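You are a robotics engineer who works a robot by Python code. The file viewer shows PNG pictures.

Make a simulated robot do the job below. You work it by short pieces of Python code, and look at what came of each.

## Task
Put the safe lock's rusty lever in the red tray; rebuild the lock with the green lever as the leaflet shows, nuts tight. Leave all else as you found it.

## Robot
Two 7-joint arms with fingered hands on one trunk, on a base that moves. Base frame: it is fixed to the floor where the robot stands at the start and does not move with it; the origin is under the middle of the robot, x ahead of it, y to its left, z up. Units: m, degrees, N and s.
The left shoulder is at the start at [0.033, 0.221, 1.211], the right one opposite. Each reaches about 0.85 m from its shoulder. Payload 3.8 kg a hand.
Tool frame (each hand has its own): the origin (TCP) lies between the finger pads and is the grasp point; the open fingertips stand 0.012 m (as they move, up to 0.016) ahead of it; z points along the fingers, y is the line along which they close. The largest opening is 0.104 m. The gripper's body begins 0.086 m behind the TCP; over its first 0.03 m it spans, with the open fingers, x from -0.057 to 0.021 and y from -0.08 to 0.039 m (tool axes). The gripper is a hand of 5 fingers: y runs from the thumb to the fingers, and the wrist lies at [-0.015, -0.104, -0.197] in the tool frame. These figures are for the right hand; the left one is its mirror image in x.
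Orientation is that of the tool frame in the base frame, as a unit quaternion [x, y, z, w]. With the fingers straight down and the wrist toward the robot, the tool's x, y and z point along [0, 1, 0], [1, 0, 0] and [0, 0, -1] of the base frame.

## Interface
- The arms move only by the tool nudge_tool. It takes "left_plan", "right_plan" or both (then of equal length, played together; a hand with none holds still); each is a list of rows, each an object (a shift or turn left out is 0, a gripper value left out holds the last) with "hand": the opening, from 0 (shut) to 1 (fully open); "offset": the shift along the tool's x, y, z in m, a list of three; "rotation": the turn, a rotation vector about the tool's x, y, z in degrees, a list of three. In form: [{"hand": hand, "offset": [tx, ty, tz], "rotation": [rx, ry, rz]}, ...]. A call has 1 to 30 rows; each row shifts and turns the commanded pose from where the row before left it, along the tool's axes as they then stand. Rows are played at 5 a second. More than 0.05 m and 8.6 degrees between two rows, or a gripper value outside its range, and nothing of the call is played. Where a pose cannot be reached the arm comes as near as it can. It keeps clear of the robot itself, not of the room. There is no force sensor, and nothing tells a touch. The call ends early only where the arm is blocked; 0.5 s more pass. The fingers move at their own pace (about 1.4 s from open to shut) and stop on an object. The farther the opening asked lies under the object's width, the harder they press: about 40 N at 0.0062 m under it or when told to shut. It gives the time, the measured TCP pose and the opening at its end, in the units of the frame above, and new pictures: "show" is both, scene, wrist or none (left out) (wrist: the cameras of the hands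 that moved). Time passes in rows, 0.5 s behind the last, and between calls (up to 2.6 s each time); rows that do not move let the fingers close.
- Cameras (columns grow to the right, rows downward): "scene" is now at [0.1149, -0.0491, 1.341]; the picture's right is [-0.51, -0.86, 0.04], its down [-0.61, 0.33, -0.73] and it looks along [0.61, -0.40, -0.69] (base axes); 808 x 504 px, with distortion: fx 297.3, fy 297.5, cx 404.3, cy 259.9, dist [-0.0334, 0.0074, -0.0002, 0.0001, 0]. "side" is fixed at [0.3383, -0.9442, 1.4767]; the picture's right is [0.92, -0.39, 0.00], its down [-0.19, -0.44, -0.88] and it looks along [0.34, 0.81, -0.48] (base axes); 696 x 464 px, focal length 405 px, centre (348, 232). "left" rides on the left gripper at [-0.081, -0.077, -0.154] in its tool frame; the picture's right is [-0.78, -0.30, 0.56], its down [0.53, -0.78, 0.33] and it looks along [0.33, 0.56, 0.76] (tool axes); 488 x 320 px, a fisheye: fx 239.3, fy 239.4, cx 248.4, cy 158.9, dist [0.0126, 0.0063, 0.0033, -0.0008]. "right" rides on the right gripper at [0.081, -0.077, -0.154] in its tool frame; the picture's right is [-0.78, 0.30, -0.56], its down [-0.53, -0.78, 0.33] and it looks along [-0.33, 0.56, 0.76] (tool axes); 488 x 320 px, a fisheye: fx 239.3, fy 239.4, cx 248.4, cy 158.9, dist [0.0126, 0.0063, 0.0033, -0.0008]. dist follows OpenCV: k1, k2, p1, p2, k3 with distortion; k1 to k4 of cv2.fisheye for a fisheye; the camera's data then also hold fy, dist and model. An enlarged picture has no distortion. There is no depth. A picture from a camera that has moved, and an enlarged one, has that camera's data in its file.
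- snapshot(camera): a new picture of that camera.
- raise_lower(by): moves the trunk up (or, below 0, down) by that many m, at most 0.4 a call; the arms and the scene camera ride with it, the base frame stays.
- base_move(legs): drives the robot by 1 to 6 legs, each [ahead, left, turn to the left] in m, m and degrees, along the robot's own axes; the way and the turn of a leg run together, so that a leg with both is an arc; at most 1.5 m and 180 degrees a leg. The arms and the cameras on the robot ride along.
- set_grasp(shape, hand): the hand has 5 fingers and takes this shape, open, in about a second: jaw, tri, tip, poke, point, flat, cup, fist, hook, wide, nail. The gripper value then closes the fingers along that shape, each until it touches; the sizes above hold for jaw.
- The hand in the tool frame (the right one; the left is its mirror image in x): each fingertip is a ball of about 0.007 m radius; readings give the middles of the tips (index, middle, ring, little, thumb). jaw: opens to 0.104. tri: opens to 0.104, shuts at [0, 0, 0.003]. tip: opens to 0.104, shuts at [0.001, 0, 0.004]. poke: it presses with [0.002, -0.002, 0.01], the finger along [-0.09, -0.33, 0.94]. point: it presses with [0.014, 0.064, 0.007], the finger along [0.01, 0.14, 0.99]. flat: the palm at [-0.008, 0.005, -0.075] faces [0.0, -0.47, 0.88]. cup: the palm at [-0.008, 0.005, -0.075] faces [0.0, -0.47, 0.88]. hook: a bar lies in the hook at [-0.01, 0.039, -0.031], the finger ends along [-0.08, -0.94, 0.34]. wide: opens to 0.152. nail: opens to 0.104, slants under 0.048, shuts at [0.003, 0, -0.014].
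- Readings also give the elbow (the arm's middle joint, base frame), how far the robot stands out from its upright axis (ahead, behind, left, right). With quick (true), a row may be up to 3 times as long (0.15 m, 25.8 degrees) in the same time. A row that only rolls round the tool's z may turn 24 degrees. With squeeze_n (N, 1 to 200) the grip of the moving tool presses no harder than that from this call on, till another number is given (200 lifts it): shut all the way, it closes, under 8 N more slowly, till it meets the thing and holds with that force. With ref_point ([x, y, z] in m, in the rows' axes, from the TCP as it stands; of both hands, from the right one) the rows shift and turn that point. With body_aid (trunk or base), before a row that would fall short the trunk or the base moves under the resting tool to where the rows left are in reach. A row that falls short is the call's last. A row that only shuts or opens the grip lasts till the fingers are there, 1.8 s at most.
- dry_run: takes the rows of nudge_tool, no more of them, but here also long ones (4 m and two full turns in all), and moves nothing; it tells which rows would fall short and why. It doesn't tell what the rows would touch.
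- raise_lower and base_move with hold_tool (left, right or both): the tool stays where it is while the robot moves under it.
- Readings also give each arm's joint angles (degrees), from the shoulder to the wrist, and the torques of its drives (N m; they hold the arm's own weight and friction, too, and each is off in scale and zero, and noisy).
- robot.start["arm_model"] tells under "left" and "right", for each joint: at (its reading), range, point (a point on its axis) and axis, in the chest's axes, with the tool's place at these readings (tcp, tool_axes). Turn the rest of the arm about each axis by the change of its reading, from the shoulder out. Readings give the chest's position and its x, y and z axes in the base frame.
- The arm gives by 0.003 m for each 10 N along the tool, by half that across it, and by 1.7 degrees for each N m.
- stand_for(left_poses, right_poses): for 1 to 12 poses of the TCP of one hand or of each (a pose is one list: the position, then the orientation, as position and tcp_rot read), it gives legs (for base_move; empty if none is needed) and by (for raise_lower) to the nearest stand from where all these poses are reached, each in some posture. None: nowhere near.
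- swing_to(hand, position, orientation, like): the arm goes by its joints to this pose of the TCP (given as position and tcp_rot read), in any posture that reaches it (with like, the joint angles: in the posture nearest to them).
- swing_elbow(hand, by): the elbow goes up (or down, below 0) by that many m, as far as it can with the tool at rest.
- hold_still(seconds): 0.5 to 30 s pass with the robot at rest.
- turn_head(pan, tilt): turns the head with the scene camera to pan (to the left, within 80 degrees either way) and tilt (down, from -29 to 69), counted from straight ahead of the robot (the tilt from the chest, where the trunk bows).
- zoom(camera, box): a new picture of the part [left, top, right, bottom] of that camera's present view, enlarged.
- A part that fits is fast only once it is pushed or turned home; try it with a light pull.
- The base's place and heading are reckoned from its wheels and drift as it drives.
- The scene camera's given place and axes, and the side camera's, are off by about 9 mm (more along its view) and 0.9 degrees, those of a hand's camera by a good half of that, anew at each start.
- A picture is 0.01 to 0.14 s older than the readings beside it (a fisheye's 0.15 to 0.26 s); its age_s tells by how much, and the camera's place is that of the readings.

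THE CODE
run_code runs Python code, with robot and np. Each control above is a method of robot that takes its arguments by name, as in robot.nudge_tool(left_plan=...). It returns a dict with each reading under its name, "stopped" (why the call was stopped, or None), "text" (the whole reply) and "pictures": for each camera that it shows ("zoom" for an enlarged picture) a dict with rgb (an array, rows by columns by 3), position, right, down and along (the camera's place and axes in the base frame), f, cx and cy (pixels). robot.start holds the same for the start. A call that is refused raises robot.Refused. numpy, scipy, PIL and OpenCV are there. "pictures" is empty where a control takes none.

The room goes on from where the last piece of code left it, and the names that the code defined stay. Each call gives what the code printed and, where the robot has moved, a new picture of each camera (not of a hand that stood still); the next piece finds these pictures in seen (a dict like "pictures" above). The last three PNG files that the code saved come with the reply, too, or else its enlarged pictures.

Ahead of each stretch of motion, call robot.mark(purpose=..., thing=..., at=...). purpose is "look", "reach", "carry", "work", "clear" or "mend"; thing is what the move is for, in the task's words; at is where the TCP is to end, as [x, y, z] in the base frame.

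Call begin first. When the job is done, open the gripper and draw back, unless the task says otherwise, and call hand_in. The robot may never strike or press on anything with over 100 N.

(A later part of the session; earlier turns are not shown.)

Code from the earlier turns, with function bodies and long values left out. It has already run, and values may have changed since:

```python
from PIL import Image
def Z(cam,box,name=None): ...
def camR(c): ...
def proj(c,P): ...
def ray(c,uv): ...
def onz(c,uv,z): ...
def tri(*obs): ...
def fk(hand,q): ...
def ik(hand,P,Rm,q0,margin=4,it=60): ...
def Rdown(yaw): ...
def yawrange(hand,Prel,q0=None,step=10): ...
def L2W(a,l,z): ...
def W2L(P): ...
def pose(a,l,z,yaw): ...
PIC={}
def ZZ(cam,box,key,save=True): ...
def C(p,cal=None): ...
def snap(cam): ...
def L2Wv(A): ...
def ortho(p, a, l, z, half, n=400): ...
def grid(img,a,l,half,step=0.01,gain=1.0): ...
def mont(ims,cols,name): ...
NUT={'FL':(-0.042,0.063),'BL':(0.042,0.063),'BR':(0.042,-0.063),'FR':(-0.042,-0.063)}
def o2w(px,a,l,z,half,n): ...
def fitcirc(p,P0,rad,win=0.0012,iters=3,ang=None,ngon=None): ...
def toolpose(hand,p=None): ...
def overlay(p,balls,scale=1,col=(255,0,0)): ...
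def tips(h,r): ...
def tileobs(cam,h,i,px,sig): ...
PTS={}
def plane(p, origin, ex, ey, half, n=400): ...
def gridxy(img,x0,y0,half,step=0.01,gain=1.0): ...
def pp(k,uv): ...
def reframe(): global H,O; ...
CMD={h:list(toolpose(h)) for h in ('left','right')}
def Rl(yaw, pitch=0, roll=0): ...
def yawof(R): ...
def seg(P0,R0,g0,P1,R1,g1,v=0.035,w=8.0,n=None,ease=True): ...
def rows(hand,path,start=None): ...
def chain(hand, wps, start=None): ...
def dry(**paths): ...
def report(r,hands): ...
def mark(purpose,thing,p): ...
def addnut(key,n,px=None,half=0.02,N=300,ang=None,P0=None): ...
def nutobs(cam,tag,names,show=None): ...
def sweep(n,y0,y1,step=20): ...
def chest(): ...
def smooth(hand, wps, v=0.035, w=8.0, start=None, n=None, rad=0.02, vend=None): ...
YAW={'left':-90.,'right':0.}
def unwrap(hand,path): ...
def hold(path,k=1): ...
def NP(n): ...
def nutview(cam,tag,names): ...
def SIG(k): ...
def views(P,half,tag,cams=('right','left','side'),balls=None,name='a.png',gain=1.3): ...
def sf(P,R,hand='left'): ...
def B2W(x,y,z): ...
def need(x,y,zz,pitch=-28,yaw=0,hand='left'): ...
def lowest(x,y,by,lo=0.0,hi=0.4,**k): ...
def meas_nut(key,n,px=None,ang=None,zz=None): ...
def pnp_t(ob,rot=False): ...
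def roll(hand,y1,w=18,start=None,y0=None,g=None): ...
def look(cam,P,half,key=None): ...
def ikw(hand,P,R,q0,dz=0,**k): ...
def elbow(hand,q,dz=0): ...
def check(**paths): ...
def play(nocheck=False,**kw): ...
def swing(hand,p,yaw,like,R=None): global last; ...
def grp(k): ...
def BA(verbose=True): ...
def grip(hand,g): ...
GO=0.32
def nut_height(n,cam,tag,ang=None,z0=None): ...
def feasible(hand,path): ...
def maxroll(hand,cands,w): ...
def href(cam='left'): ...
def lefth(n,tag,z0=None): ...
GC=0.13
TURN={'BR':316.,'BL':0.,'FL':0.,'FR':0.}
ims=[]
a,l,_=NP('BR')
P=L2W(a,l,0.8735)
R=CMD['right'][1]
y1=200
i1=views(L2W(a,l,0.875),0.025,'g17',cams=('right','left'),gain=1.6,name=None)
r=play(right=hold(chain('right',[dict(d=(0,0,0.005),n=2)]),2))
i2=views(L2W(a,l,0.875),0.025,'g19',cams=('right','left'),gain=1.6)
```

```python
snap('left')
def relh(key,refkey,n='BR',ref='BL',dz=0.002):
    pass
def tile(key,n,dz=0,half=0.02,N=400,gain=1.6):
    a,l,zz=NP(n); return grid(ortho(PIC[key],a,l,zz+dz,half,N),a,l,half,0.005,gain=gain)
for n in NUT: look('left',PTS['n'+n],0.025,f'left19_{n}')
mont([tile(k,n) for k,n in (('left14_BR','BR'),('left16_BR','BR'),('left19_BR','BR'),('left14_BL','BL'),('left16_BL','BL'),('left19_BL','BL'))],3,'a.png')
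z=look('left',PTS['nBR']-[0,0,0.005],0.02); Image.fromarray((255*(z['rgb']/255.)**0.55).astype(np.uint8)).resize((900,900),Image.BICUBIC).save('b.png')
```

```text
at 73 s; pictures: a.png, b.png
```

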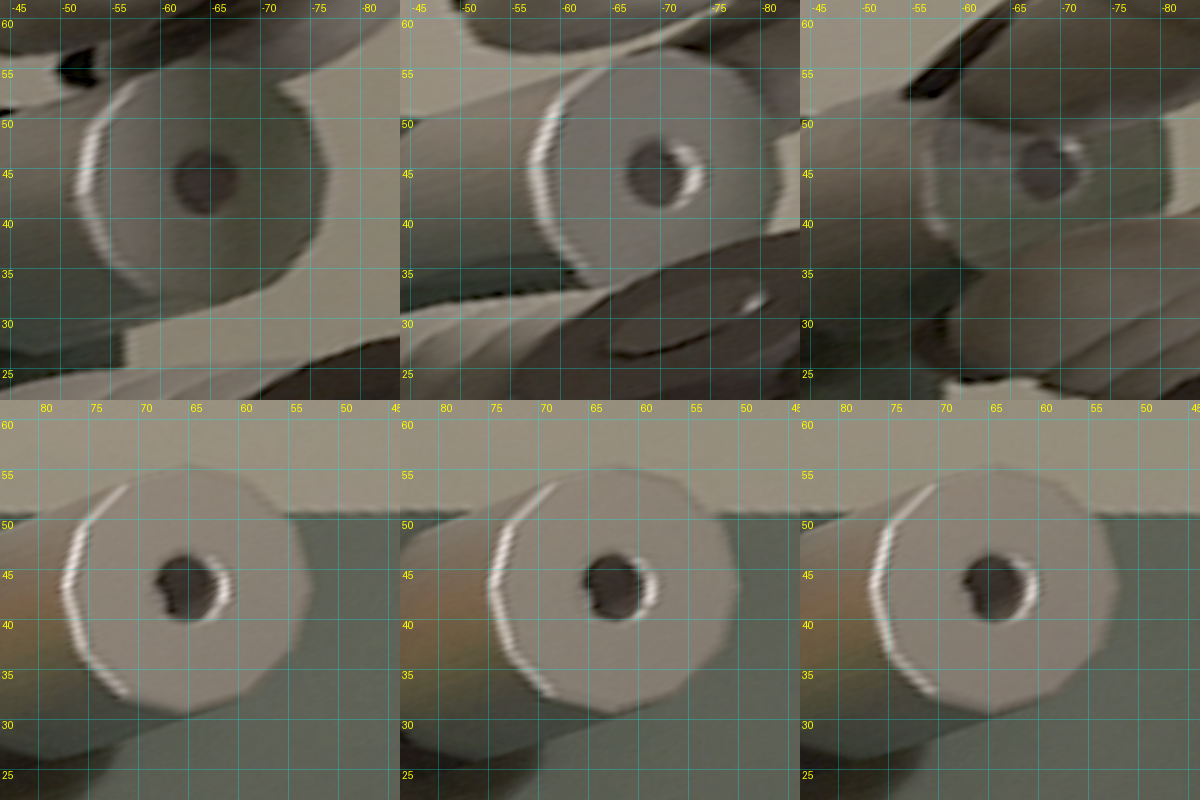

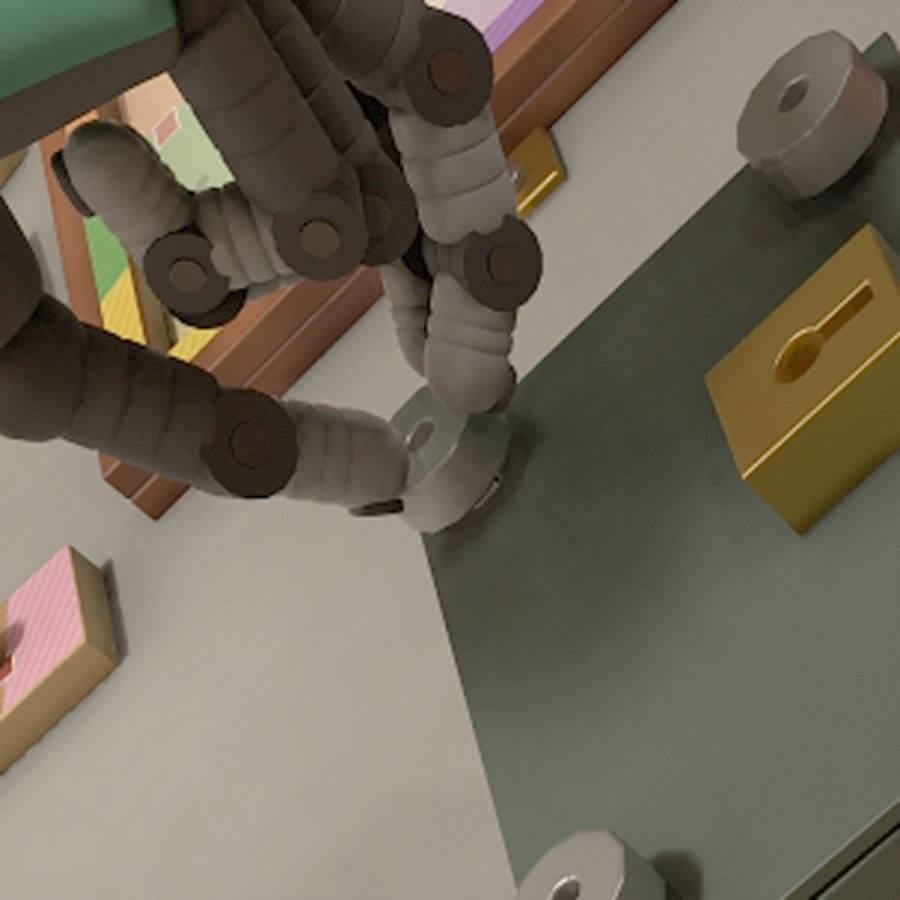

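```python
TAG=[20]
def fit_l(key,n,P0):
    P,rr,e=fitcirc(PIC[key],P0,0.0119,win=0.001,iters=4); return P,e
def rise(n,ref,guess,refpt=None):
    # height of nut n over its seat, from the parked left camera; ref is a point of known place
    TAG[0]+=1; snap('left'); k=f'left{TAG[0]}_{n}'; kr=f'left{TAG[0]}_{ref}'
    look('left',PTS['n'+n],0.025,k); look('left',PTS['n'+ref],0.025,kr); c=C(PIC[k])
    best=min((fit_l(kr,ref,PTS['n'+ref]+L2W(0,d,0)-L2W(0,0,0)) for d in (-0.002,0,0.002)),key=lambda x:x[1])
    d=ray(c,proj(c,best[0])[0]); v=PTS['n'+ref]-c['position']; off=v-d*(v@d)   # camera shift that explains the reference
    out=[]
    for g in (guess-0.0006,guess,guess+0.0006):
        P,e=fit_l(k,n,PTS['n'+n]+[0,0,g]-off); dd=P-c['position']; X=PTS['n'+n]-off-c['position']; s=(X[:2]@dd[:2])/(dd[:2]@dd[:2])
        out.append((e,(s*dd-X)[2]))
    e,h=min(out); print('rise',n,round(h*1000,2),'fit',round(e,2),round(best[1],2)); return h
def stroke_off(n,z,back=True,g=None):
    g=GC if g is None else g
    a,l,_=NP(n); P=L2W(a,l,z); R=CMD['right'][1]; y0=YAW['right']
    y1=maxroll('right',(200,190,180,170,160,150,140),18)
    r=play(quiet=True,right=[(P,R,GO),(P,R,g)]+roll('right',y1,w=18,g=g,start=(P,R))); TURN[n]+=y1-y0
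    print(n,'turned',TURN[n],'w',r['right_gripper_width'],r['right_fingertips'][:2],r['right_fingertips'][4])
    if back:
        y2=maxroll('right',(-40,-30,-20,-10,0),22)
        play(quiet=True,right=grip('right',GO)+roll('right',y2,w=22,g=GO))
play(quiet=True,right=grip('right',GO)+roll('right',-40,w=22,g=GO))
h=rise('BR','BL',0.0026)
P=L2W(a,l,0.8745); play(quiet=True,right=[(P,CMD['right'][1],GO)])
for k in range(2):
    stroke_off('BR',0.8715+h); h=rise('BR','BL',h+0.0006)
mont([tile(f'left{t}_BR','BR') for t in (21,22,23)]+[tile(f'left{t}_BL','BL') for t in (21,22,23)],3,'a.png')
```

```text
rise BR 2.8 fit 0.35 0.13
BR turned 1256.0 w 0.0179 [[0.0091, 0.0145, 0.0037], [-0.0092, 0.0133, 0.0042]] [0.0016, -0.0167, 0.0032]
rise BR 3.17 fit 0.34 0.18
BR turned 1496.0 w 0.0186 [[0.0083, 0.0148, 0.0038], [-0.0086, 0.0149, 0.0028]] [0.0011, -0.017, 0.0033]
rise BR 3.14 fit 0.28 0.17
at 95 s; pictures: scene, right, side, a.png
```

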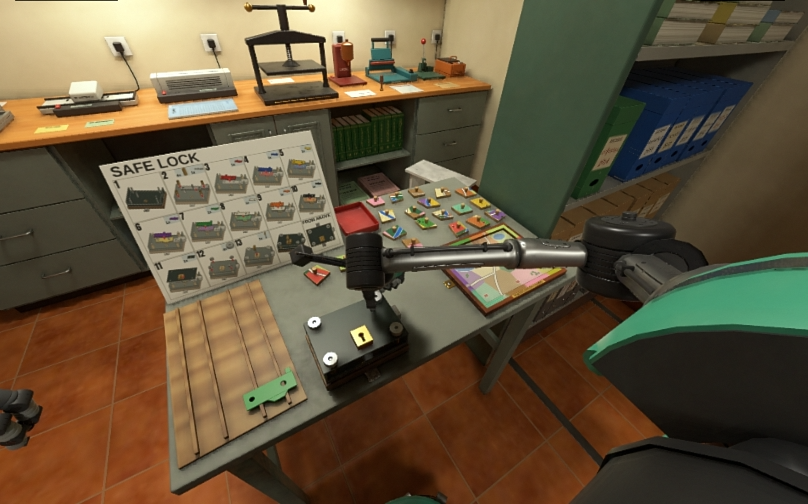

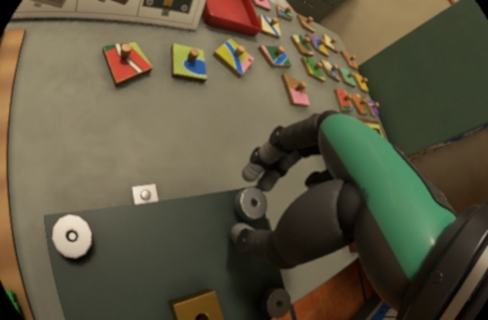

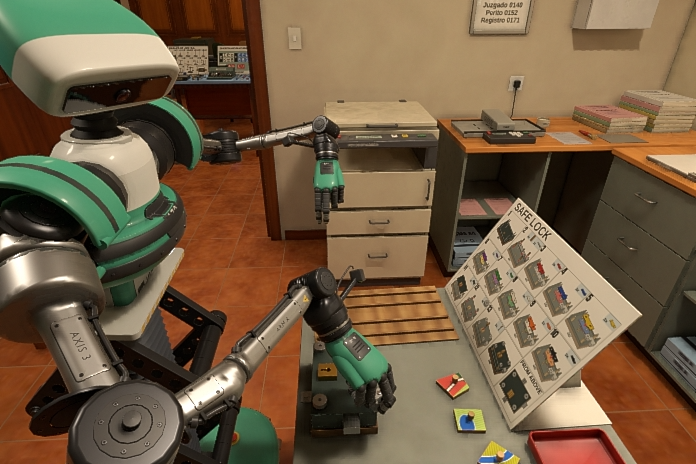

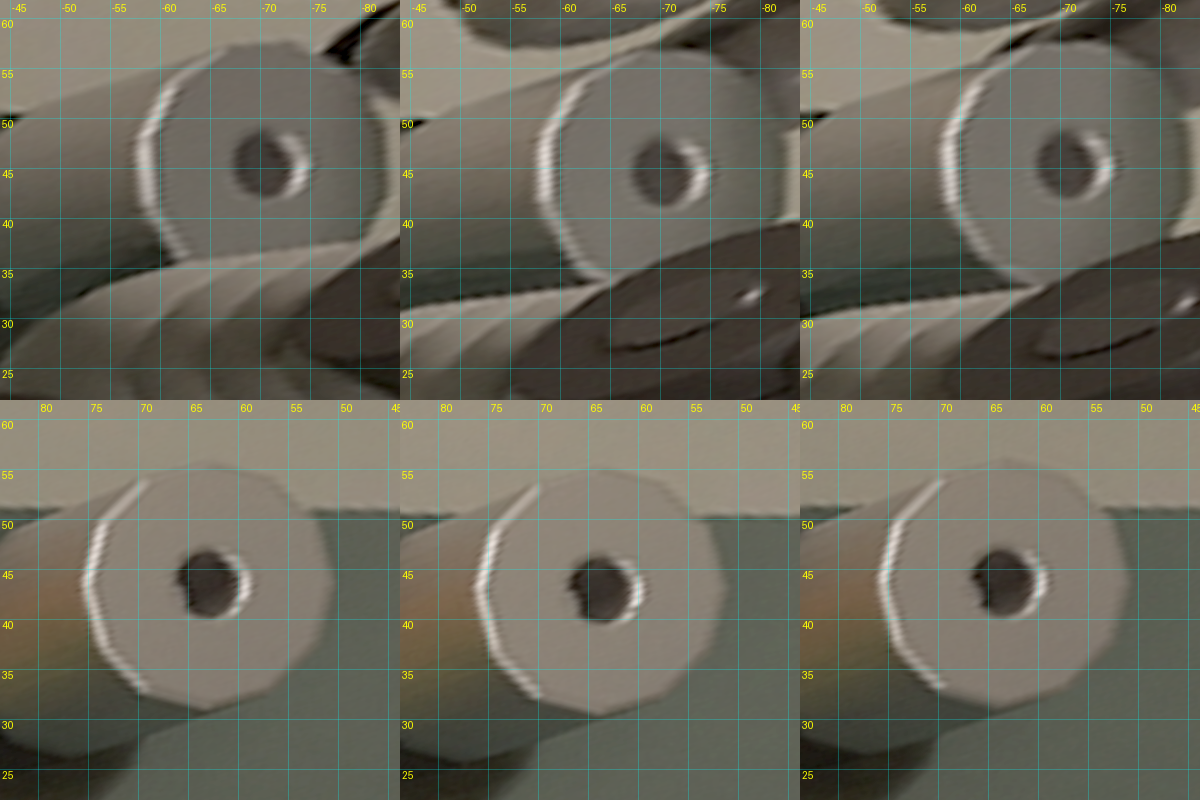

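```python
a,l,_=NP('BR'); P=L2W(a,l,0.875); R=CMD['right'][1]
mark("carry","nut from the back right",(0.12,-0.095,0.812))
r=play(right=[(P,R,GO),(P,R,GC)]+hold(seg(P,R,GC,P+[0,0,0.016],R,GC,v=0.005),1)); print(r['right_fingertips'],r['right_joint torques'])
views(L2W(a,l,0.882),0.03,'g24',cams=('right','left','scene'),gain=1.6)
```

```text
right t 97.2 at [ 41.1 -64.7 892.9] yaw -40.3 err mm [-0.8 -0.8  1.9] deg [-0.09  0.26 -0.3 ] w 0.0199 q [61.3, 52.7, -74.9, 118.3, 31.0, -97.4, 101.6]
[[0.0099, 0.0154, 0.0039], [-0.0094, 0.0161, 0.0021], [-0.0251, -0.0057, -0.0641], [-0.0358, -0.006, -0.0691], [0.0003, -0.0163, 0.0018]] [8.2, 2.9, 7.25, 1.61, -0.73, -0.1, 0.08]
at 97 s; pictures: scene, right, side, a.png
```

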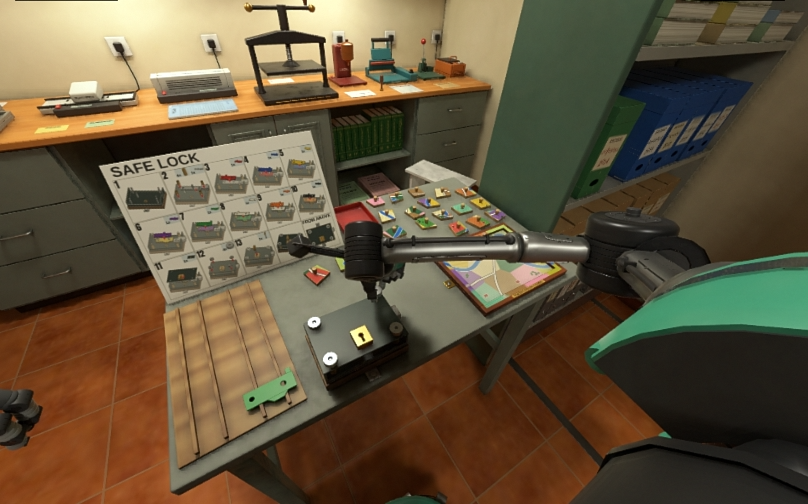

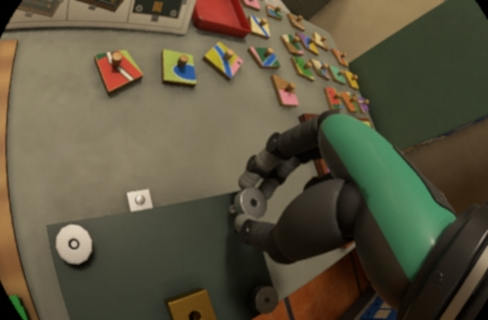

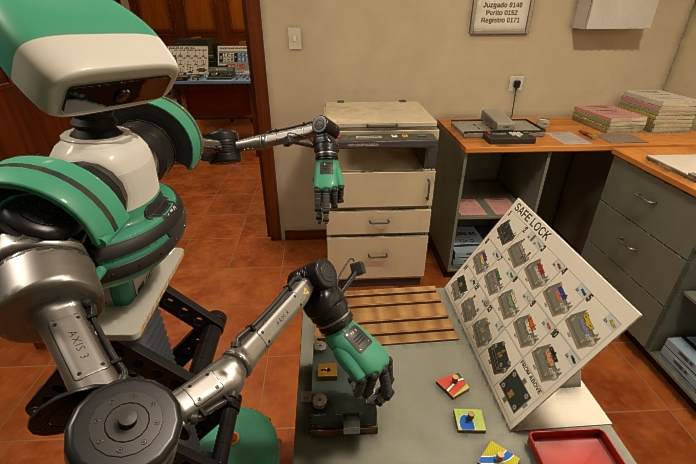

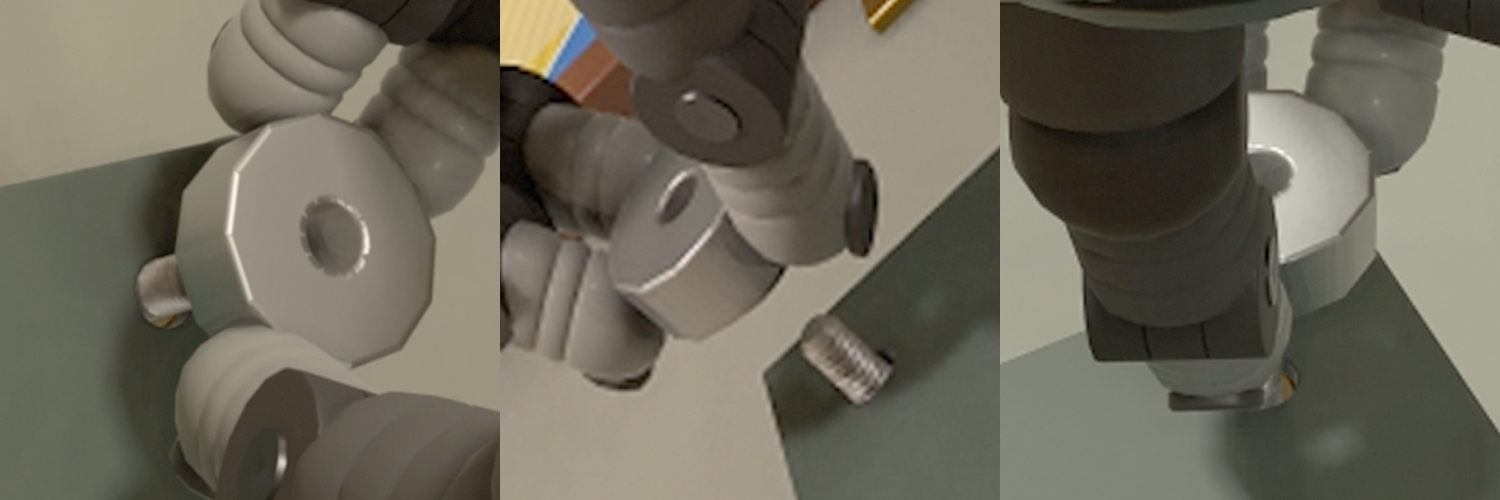

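```python
SPOT={'BR':(0.12,-0.095),'FR':(0.12,-0.035),'BL':(0.12,0.025),'FL':(0.12,0.085)}
def place_nut(n,yaw):
    sa,sl=SPOT[n]; a,l,z=W2L(CMD['right'][0])
    p=smooth('right',[((a,l,0.905),None,None),((sa,sl,0.895),yaw,None),((sa,sl,0.825),yaw,None,0.025),((sa,sl,0.8118),yaw,None,0.006)],w=8)
    r=play(right=hold(p)); print(r['right_fingertips'],r['right_joint torques'])
place_nut('BR',-30)
views(L2W(*SPOT['BR'],0.808),0.03,'g25',cams=('right','side','left'),gain=1.6)
```

```text
right t 99.7 at [120.2 -96.3 811.8] yaw -30.4 err mm [ 0.2 -1.3 -0. ] deg [-0.1  -0.03 -0.4 ] w 0.0179 q [58.3, 48.7, -77.2, 96.3, 26.9, -73.4, 87.9]
[[0.0095, 0.0143, 0.0042], [-0.0088, 0.0147, 0.003], [-0.0256, -0.0042, -0.0646], [-0.0374, -0.005, -0.0711], [-0.0012, -0.0176, 0.0038]] [8.98, 2.43, 6.64, 1.47, -0.71, 0.16, 0.11]
at 100 s; pictures: scene, right, side, a.png
```

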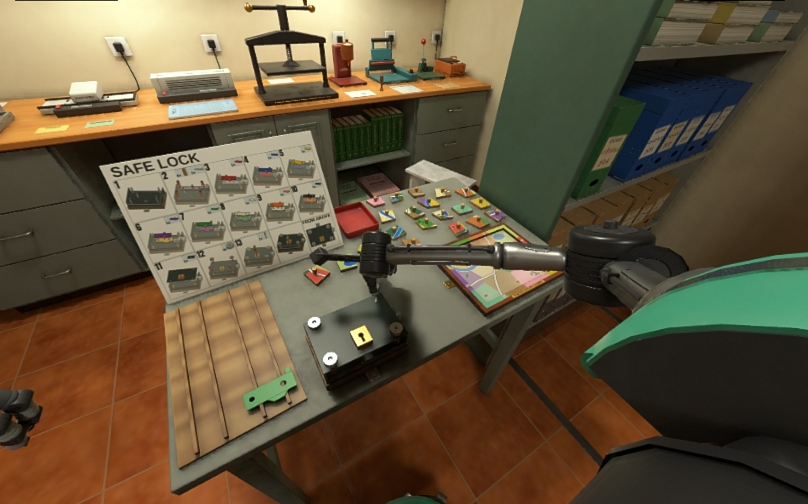

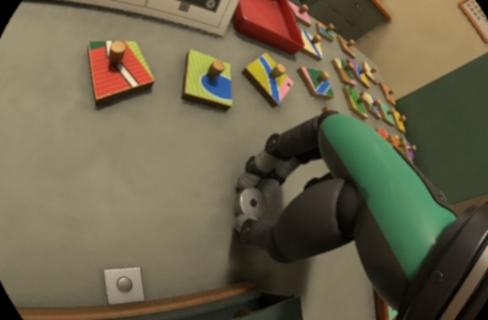

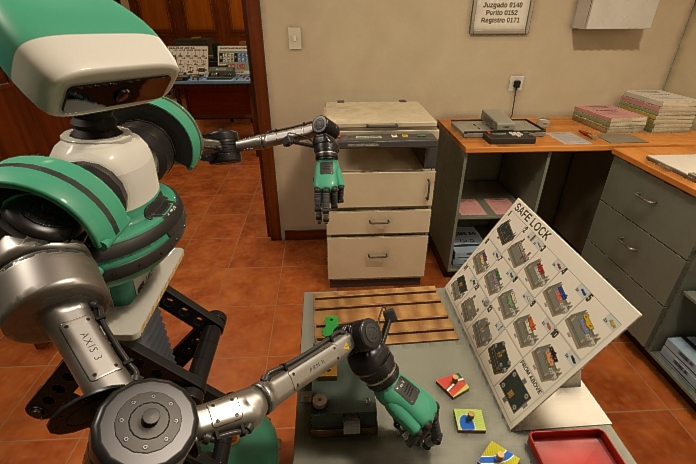

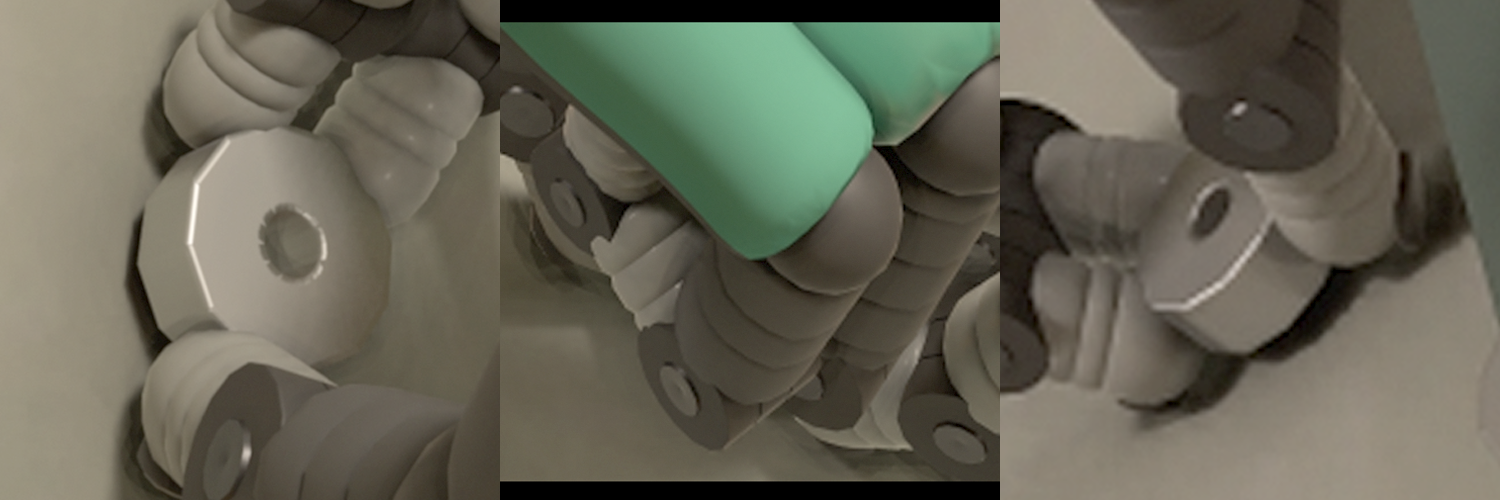

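```python
def goto_nut(n,yaw,z=0.8725):
    a0,l0,z0=W2L(CMD['right'][0]); a,l,_=NP(n)
    mark("reach",f"nut {n} of the safe lock",(a,l,z))
    p=smooth('right',[((a0,l0,0.84),None,None,0.02),((a0,l0,0.90),None,None),((a,l,0.905),yaw,None),((a,l,z),yaw,None,0.012)])
    return p
mark("clear","nut from the back right",(0.12,-0.095,0.9))
play(quiet=True,right=grip('right',GO))
p=goto_nut('FR',-40); r=play(right=p)
a,l,_=NP('FR'); mark("work","nut at the front right",(a,l,0.8725))
r=play(right=grip('right',GC),squeeze_n=15); print(r['right_fingertips'])
i1=views(PTS['nFR'],0.025,'g26',cams=('right','left'),gain=1.6,name=None)
y1=maxroll('right',(200,190,180,170,160,150,140),18); y0=YAW['right']
r=play(right=roll('right',y1,w=18)); TURN['FR']+=y1-y0; print(r['right_fingertips'])
i2=views(PTS['nFR'],0.025,'g27',cams=('right','left'),gain=1.6,name=None)
mont(i1+i2,2,'a.png')
y2=maxroll('right',(-40,-30,-20,-10,0),22)
play(right=grip('right',GO)+roll('right',y2,w=22,g=GO),squeeze_n=10)
h=rise('FR','FL',0.0006)
```

```text
right t 104.3 at [-41.7 -62.  873.8] yaw -40.0 err mm [0.2 1.9 1.3] deg [ 0.15  0.01 -0.04] w 0.0329 q [55.5, 59.9, -79.2, 133.4, 25.9, -100.3, 110.9]
right t 105.6 at [-42.4 -61.8 873.5] yaw -40.0 err mm [-0.5  2.1  1. ] deg [0.22 0.17 0.02] w 0.0131 q [55.5, 59.9, -79.2, 133.4, 26.0, -100.3, 110.9]
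[[0.0096, 0.0117, 0.0039], [-0.0089, 0.012, 0.003], [-0.0252, -0.0054, -0.0585], [-0.0357, -0.0079, -0.0653], [0.0011, -0.0126, 0.002]]
right t 109.1 at [-41.6 -65.4 872.8] yaw -160.4 err mm [ 0.3 -1.5  0.3] deg [ 0.22  0.16 -0.44] w 0.0089 q [81.7, 43.1, -96.0, 93.9, 99.9, -107.3, -146.1]
[[0.0091, 0.012, 0.0057], [-0.0092, 0.0132, 0.0053], [-0.0255, -0.0069, -0.0572], [-0.0366, -0.0083, -0.0641], [0.0027, -0.0151, 0.0036]]
right t 113.8 at [-42.1 -62.7 873.2] yaw -40.5 err mm [-0.2  1.2  0.7] deg [-0.22  0.09 -0.46] w 0.0334 q [63.4, 60.2, -87.5, 133.2, 28.3, -99.1, 114.5]
rise FR 0.65 fit 0.19 0.19
at 114 s; pictures: scene, right, side, a.png
```

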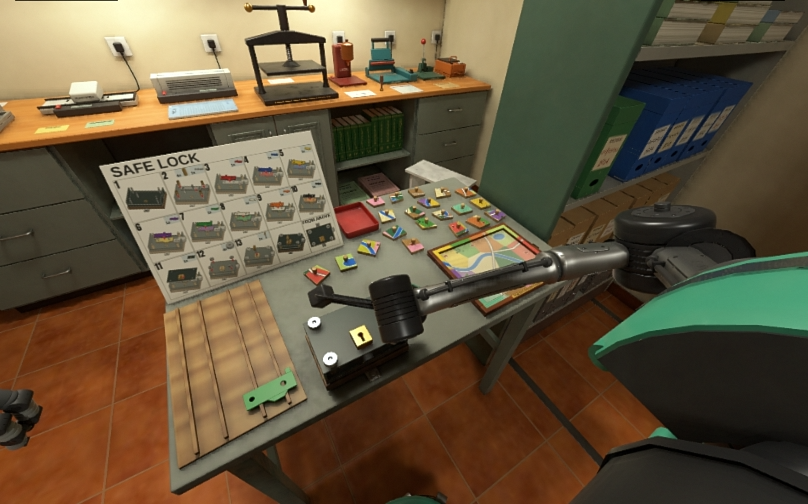

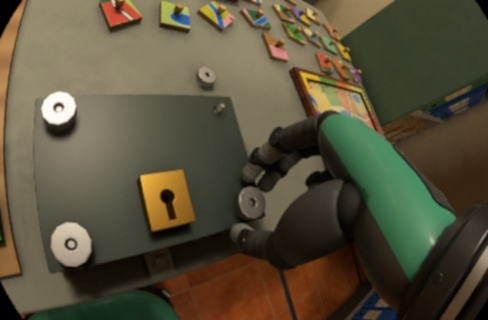

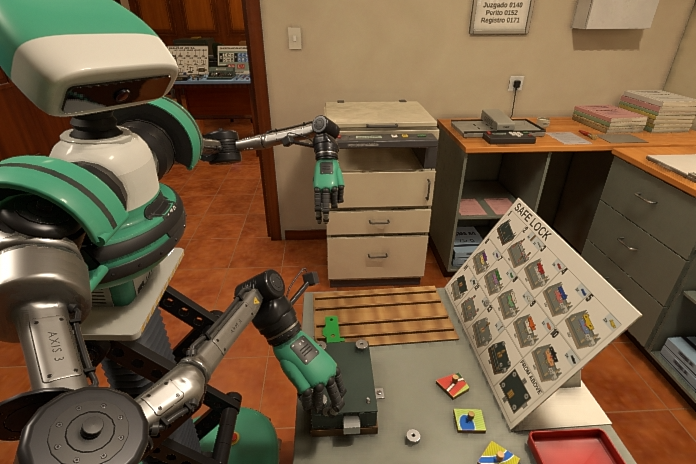

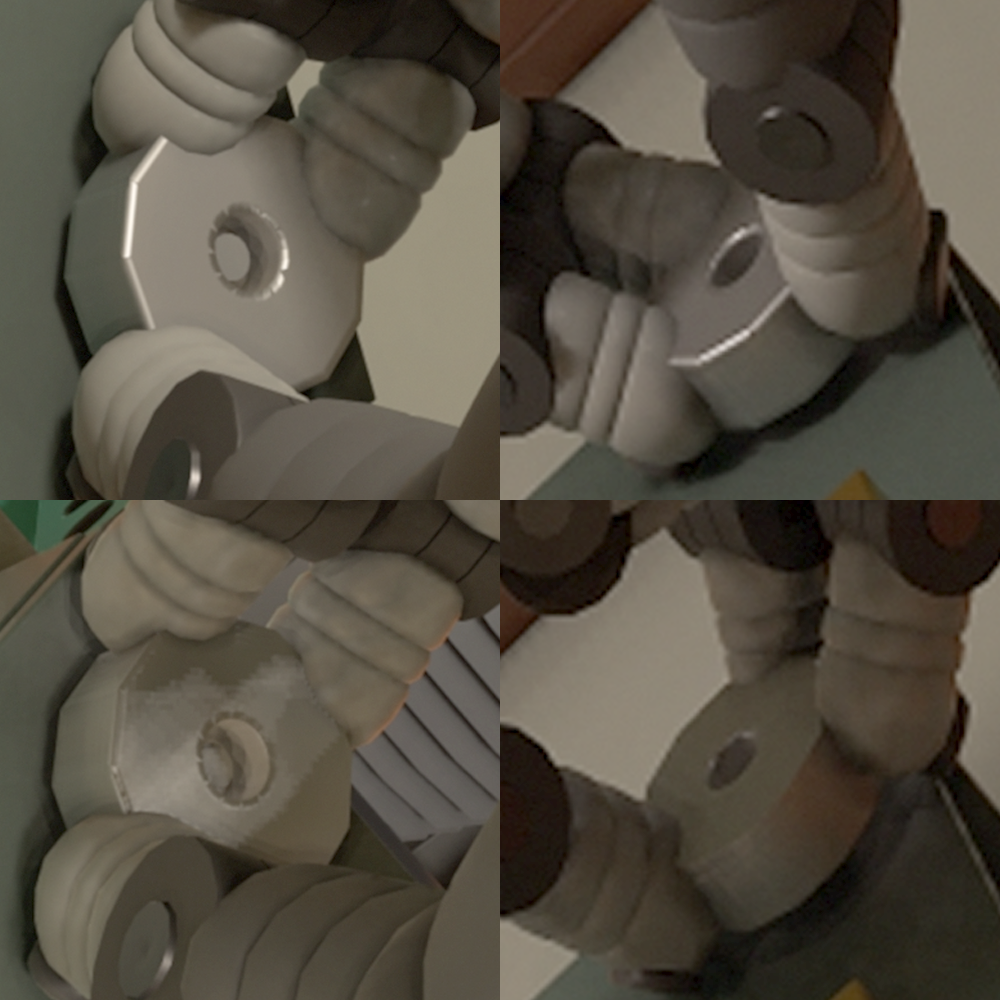

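```python
def unscrew(n,ref,h):
    while TURN[n]+240<1130:
        stroke_off(n,max(0.8725,0.872+h))
        h=rise(n,ref,h+0.00066) if ref else h+0.00066
    stroke_off(n,0.8748,back=False)
    a,l,_=NP(n); mark("carry",f"nut {n} of the safe lock",(*SPOT[n],0.812))
    r=play(right=hold(chain('right',[dict(d=(0,0,0.016),v=0.005)]))); print(r['right_fingertips'],r['right_joint torques'])
    TAG[0]+=1; views(L2W(a,l,0.882),0.03,f'g{TAG[0]}',cams=('right','left','scene'),gain=1.6)
TAG[0]=30
unscrew('FR','FL',h)
```

```text
FR turned 480.0 w 0.0192 [[0.009, 0.0151, 0.0032], [-0.0083, 0.0157, 0.004]] [0.0, -0.0165, 0.0026]
rise FR 1.29 fit 0.3 0.15
FR turned 720.0 w 0.0177 [[0.0093, 0.0125, 0.0033], [-0.0075, 0.0159, 0.0027]] [-0.0007, -0.0159, 0.003]
rise FR 1.95 fit 0.16 0.19
FR turned 960.0 w 0.0185 [[0.0095, 0.0157, 0.0039], [-0.009, 0.0153, 0.0031]] [0.0017, -0.0156, 0.0031]
rise FR 2.51 fit 0.2 0.2
FR turned 1200.0 w 0.0182 [[0.0087, 0.0147, 0.0035], [-0.0085, 0.0163, 0.0025]] [0.0008, -0.0162, 0.0024]
right t 145.4 at [-41.6 -63.1 892.6] yaw -160.8 err mm [0.3 0.8 1.8] deg [ 0.21  0.08 -0.8 ] w 0.0186 q [85.6, 43.6, -98.0, 95.5, 103.1, -107.3, -144.8]
[[0.0085, 0.0142, 0.0029], [-0.0091, 0.0166, 0.004], [-0.0254, -0.0038, -0.0664], [-0.0369, -0.0054, -0.0697], [-0.0012, -0.0167, 0.0021]] [9.93, -0.5, 6.34, 0.5, 0.54, -0.75, 0.18]
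at 145 s; pictures: scene, right, side, a.png
```

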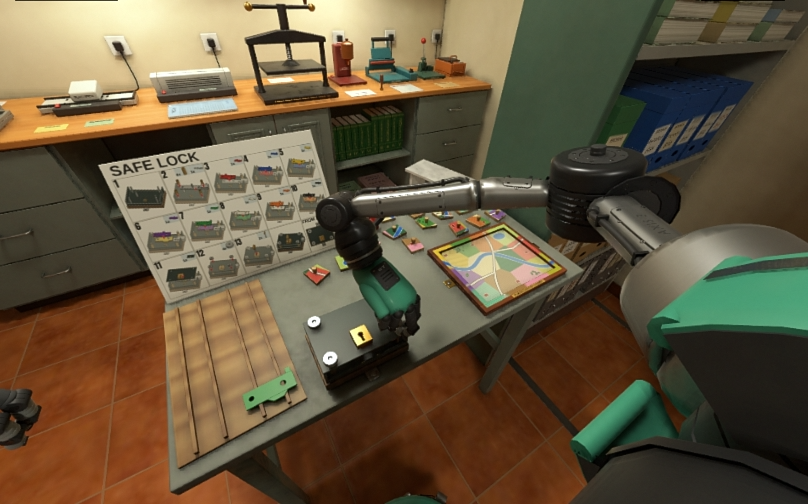

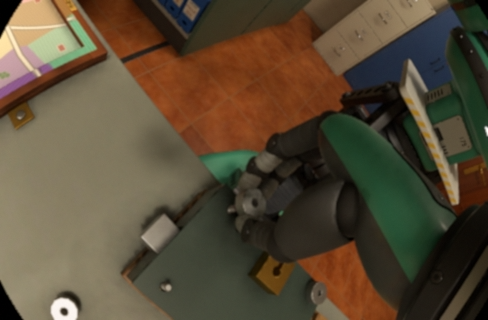

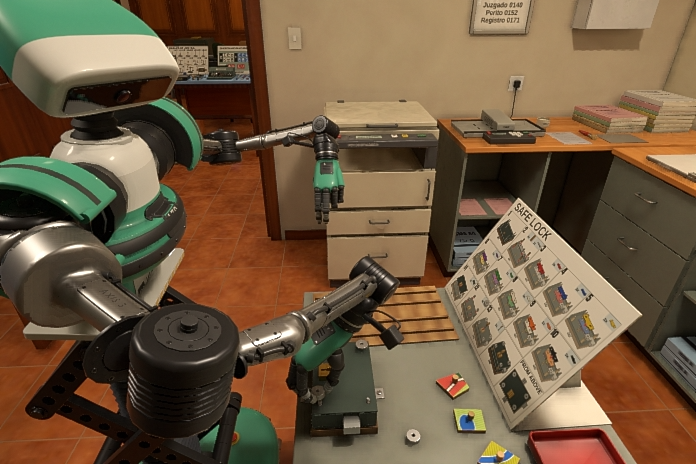

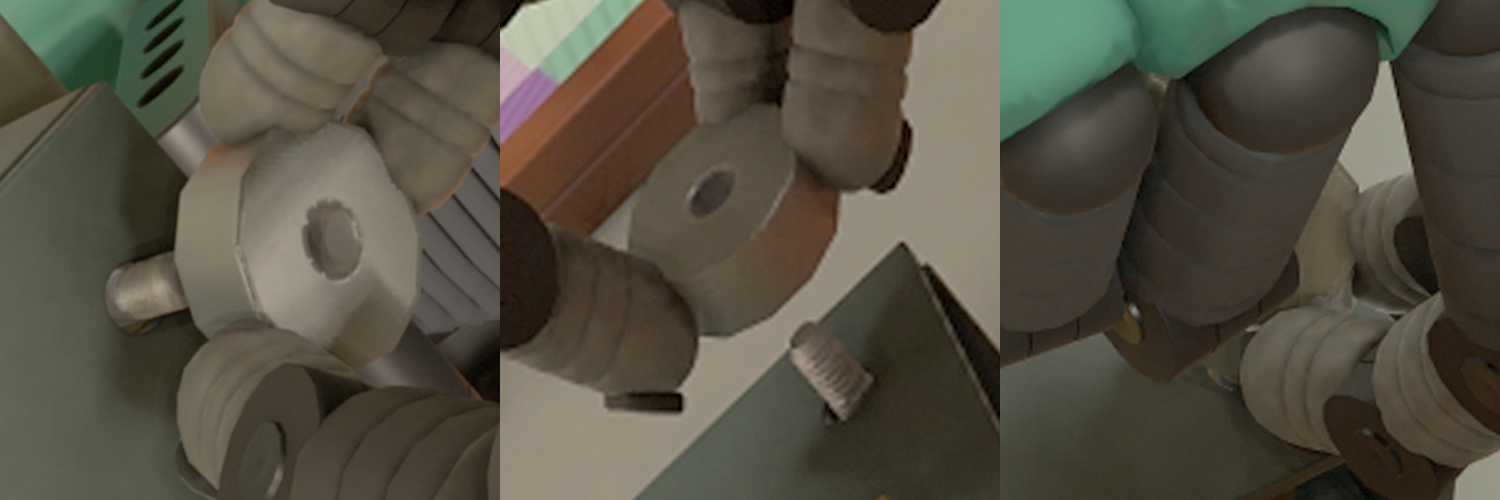

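```python
def next_nut(prev,n,ref,yaw_place=85):
    place_nut(prev,yaw_place)
    mark("clear",f"nut {prev} of the safe lock",(*SPOT[prev],0.9))
    play(quiet=True,right=grip('right',GO))
    a0,l0,z0=W2L(CMD['right'][0]); a,l,_=NP(n); y=YAW['right']
    mark("reach",f"nut {n} of the safe lock",(a,l,0.8725))
    for yy in (-40,-30,-20,-10):
        p=smooth('right',[((a0,l0,0.84),None,None,0.02),((a0,l0,0.905),y-15,None),((a,l,0.91),yy+10,None),((a,l,0.8725),yy,None,0.012)],w=8.2)
        if feasible('right',p): break
    play(right=p)
    mark("work",f"nut {n} of the safe lock",(a,l,0.8725))
    y1=maxroll('right',(200,190,180,170,160,150,140),18); y0=YAW['right']
    r=play(right=grip('right',GC)+roll('right',y1,w=18,g=GC),squeeze_n=15); TURN[n]+=y1-y0; print(r['right_fingertips'])
    y2=maxroll('right',(-40,-30,-20,-10,0),22)
    play(right=grip('right',GO)+roll('right',y2,w=22,g=GO),squeeze_n=10)
    return rise(n,ref,0.0006)
h=next_nut('FR','BL','FL')
if h>0.0004: unscrew('BL','FL',h)
```

```text
right t 150.1 at [121.1 -36.7 811.9] yaw 84.5 err mm [ 1.1 -1.7  0.1] deg [-0.14  0.03 -0.49] w 0.0185 q [73.4, 41.3, -90.5, 64.2, 120.3, -56.3, -77.9]
[[0.0092, 0.0139, 0.0034], [-0.0095, 0.0161, 0.0036], [-0.0254, -0.0038, -0.0664], [-0.0369, -0.0054, -0.0697], [-0.0001, -0.0156, 0.0015]] [11.03, 2.18, 6.67, 0.85, 0.7, 0.29, 0.18]
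right t 156.2 at [ 43.   63.4 873.2] yaw -40.3 err mm [ 1.  -0.5  0.7] deg [ 0.03 -0.29 -0.31] w 0.033 q [80.1, 29.4, -98.5, 106.7, 41.4, -98.4, 121.3]
right t 160.8 at [ 43.5  63.6 873.3] yaw -160.5 err mm [ 1.5 -0.4  0.8] deg [ 0.14 -0.12 -0.54] w 0.0174 q [88.2, 9.6, -106.6, 55.7, 111.3, -105.0, -153.5]
[[0.0084, 0.0149, 0.0041], [-0.009, 0.0137, 0.0038], [-0.025, -0.0042, -0.0657], [-0.0364, -0.0046, -0.071], [-0.0014, -0.0154, 0.0018]]
right t 165.0 at [ 44.9  65.4 872.7] yaw -40.3 err mm [2.9 1.4 0.2] deg [ 0.36 -0.54 -0.29] w 0.0349 q [81.3, 29.4, -99.7, 106.7, 42.2, -97.4, 122.2]
rise BL 0.79 fit 0.23 0.12
BL turned 480.0 w 0.0178 [[0.0098, 0.0133, 0.0031], [-0.0087, 0.0185, 0.0022]] [0.0023, -0.0151, 0.003]
rise BL 1.4 fit 0.38 0.13
BL turned 720.0 w 0.0199 [[0.0095, 0.0152, 0.0041], [-0.0096, 0.0165, 0.0036]] [0.002, -0.0152, 0.0014]
rise BL 1.79 fit 0.31 0.11
BL turned 960.0 w 0.0186 [[0.0082, 0.014, 0.0033], [-0.0079, 0.0149, 0.0031]] [0.0008, -0.0173, 0.0029]
rise BL 2.47 fit 0.36 0.12
BL turned 1200.0 w 0.018 [[0.0086, 0.0145, 0.0042], [-0.0088, 0.0138, 0.0027]] [0.0, -0.0157, 0.0029]
right t 198.2 at [ 42.6  63.3 891.8] yaw -160.8 err mm [ 0.6 -0.6  1. ] deg [ 0.25 -0.07 -0.76] w 0.0171 q [90.2, 10.6, -106.4, 57.5, 112.9, -106.0, -152.4]
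[[0.0087, 0.016, 0.0043], [-0.0088, 0.0138, 0.0027], [-0.0256, -0.0046, -0.065], [-0.0372, -0.0045, -0.0713], [0.0012, -0.0158, 0.0037]] [12.42, -0.2, 5.46, -0.45, 0.51, -0.6, 0.11]
at 198 s; pictures: scene, right, side, a.png
```

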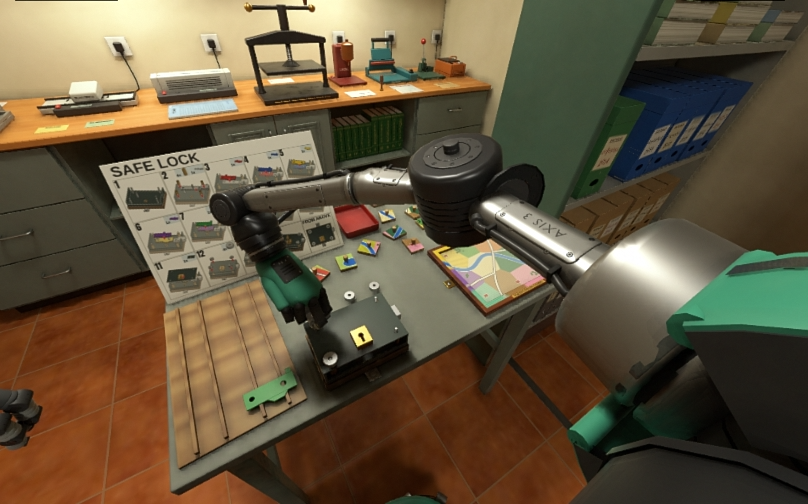

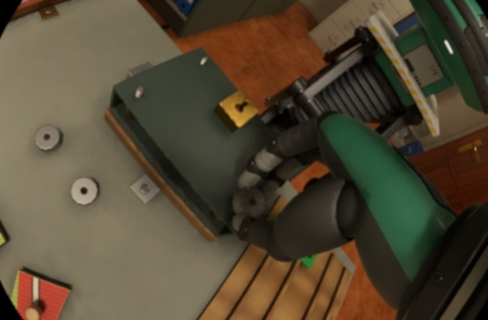

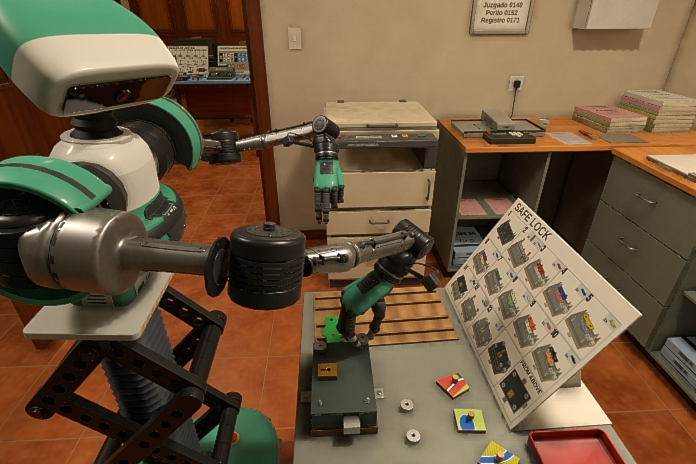

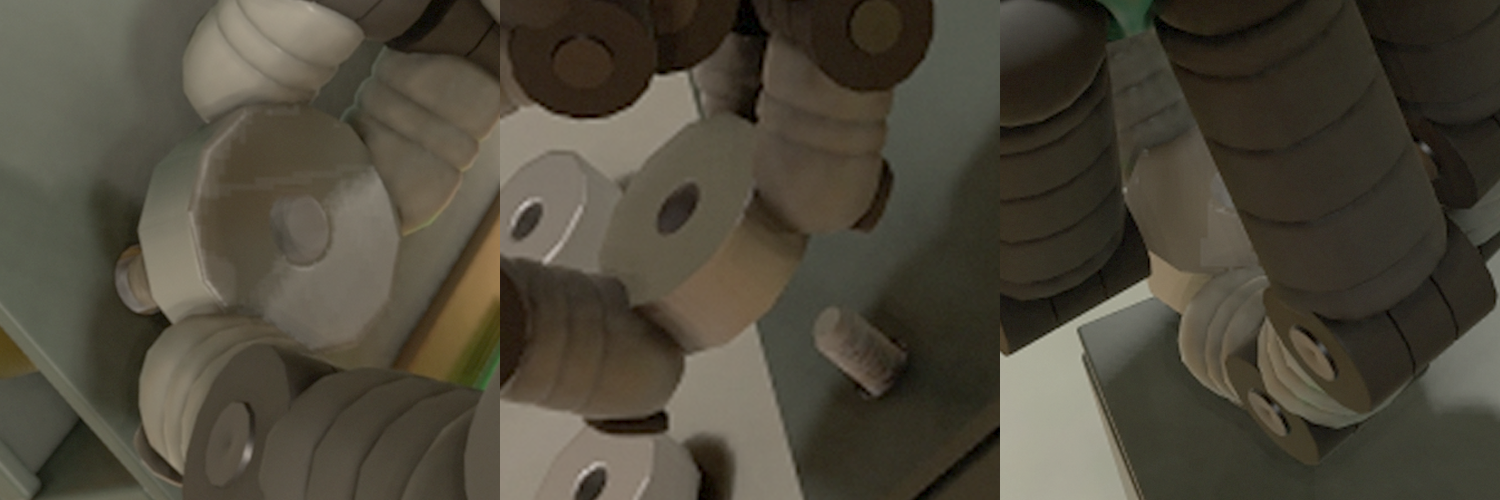

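```python
_rise=rise
def rise(n,ref,guess): return _rise(n,ref,guess) if ref else guess
h=next_nut('BL','FL',None)
unscrew('FL',None,h)
```

```text
right t 202.9 at [120.2  24.4 812.6] yaw 84.0 err mm [ 0.2 -0.6  0.8] deg [ 0.04  0.16 -0.96] w 0.019 q [80.8, 35.6, -103.1, 66.5, 126.9, -48.3, -73.1]
[[0.0081, 0.0149, 0.0038], [-0.0088, 0.0138, 0.0027], [-0.0256, -0.0046, -0.065], [-0.0372, -0.0045, -0.0713], [0.0006, -0.0161, 0.0027]] [11.97, 0.86, 5.92, -0.05, 0.61, 0.44, 0.12]
right t 209.1 at [-40.6  64.8 873.6] yaw -40.6 err mm [1.4 0.9 1.1] deg [-0.09 -0.15 -0.57] w 0.0343 q [90.1, 28.7, -111.7, 122.1, 48.9, -100.6, 139.4]
right t 213.5 at [-40.6  65.4 872.8] yaw -161.0 err mm [1.3 1.5 0.3] deg [ 0.36 -0.06 -1.  ] w 0.0187 q [94.7, 20.0, -113.2, 84.6, 118.0, -94.3, -139.2]
[[0.0082, 0.015, 0.0035], [-0.0092, 0.0123, 0.0037], [-0.0256, -0.0045, -0.0652], [-0.0367, -0.0061, -0.0716], [-0.0006, -0.0159, 0.0022]]
right t 217.8 at [-42.9  65.8 873. ] yaw -40.9 err mm [-0.9  1.9  0.5] deg [ 0.29  0.04 -0.91] w 0.0342 q [76.9, 31.9, -99.9, 121.8, 40.0, -107.5, 131.8]
FL turned 480.0 w 0.0208 [[0.0092, 0.0153, 0.0035], [-0.0086, 0.016, 0.0026]] [0.0014, -0.0158, 0.0019]
FL turned 720.0 w 0.0195 [[0.0077, 0.0144, 0.0026], [-0.0097, 0.0165, 0.0032]] [-0.0015, -0.0172, 0.0034]
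FL turned 960.0 w 0.0194 [[0.0076, 0.0152, 0.0031], [-0.0087, 0.0152, 0.0033]] [-0.0015, -0.0162, 0.0013]
FL turned 1200.0 w 0.0164 [[0.0094, 0.0144, 0.0037], [-0.008, 0.0155, 0.0041]] [0.0, -0.0157, 0.0031]
right t 251.4 at [-40.3  64.5 891.3] yaw -161.2 err mm [1.7 0.6 0.5] deg [ 0.26 -0.1  -1.16] w 0.0165 q [94.7, 21.1, -110.5, 85.5, 117.6, -96.6, -137.8]
[[0.0109, 0.0128, 0.0045], [-0.008, 0.0155, 0.0041], [-0.0246, -0.0033, -0.0645], [-0.0369, -0.0064, -0.0713], [-0.0013, -0.016, 0.003]] [10.62, -0.42, 6.46, -0.58, 0.62, -0.66, 0.15]
at 251 s; pictures: scene, right, side, a.png
```

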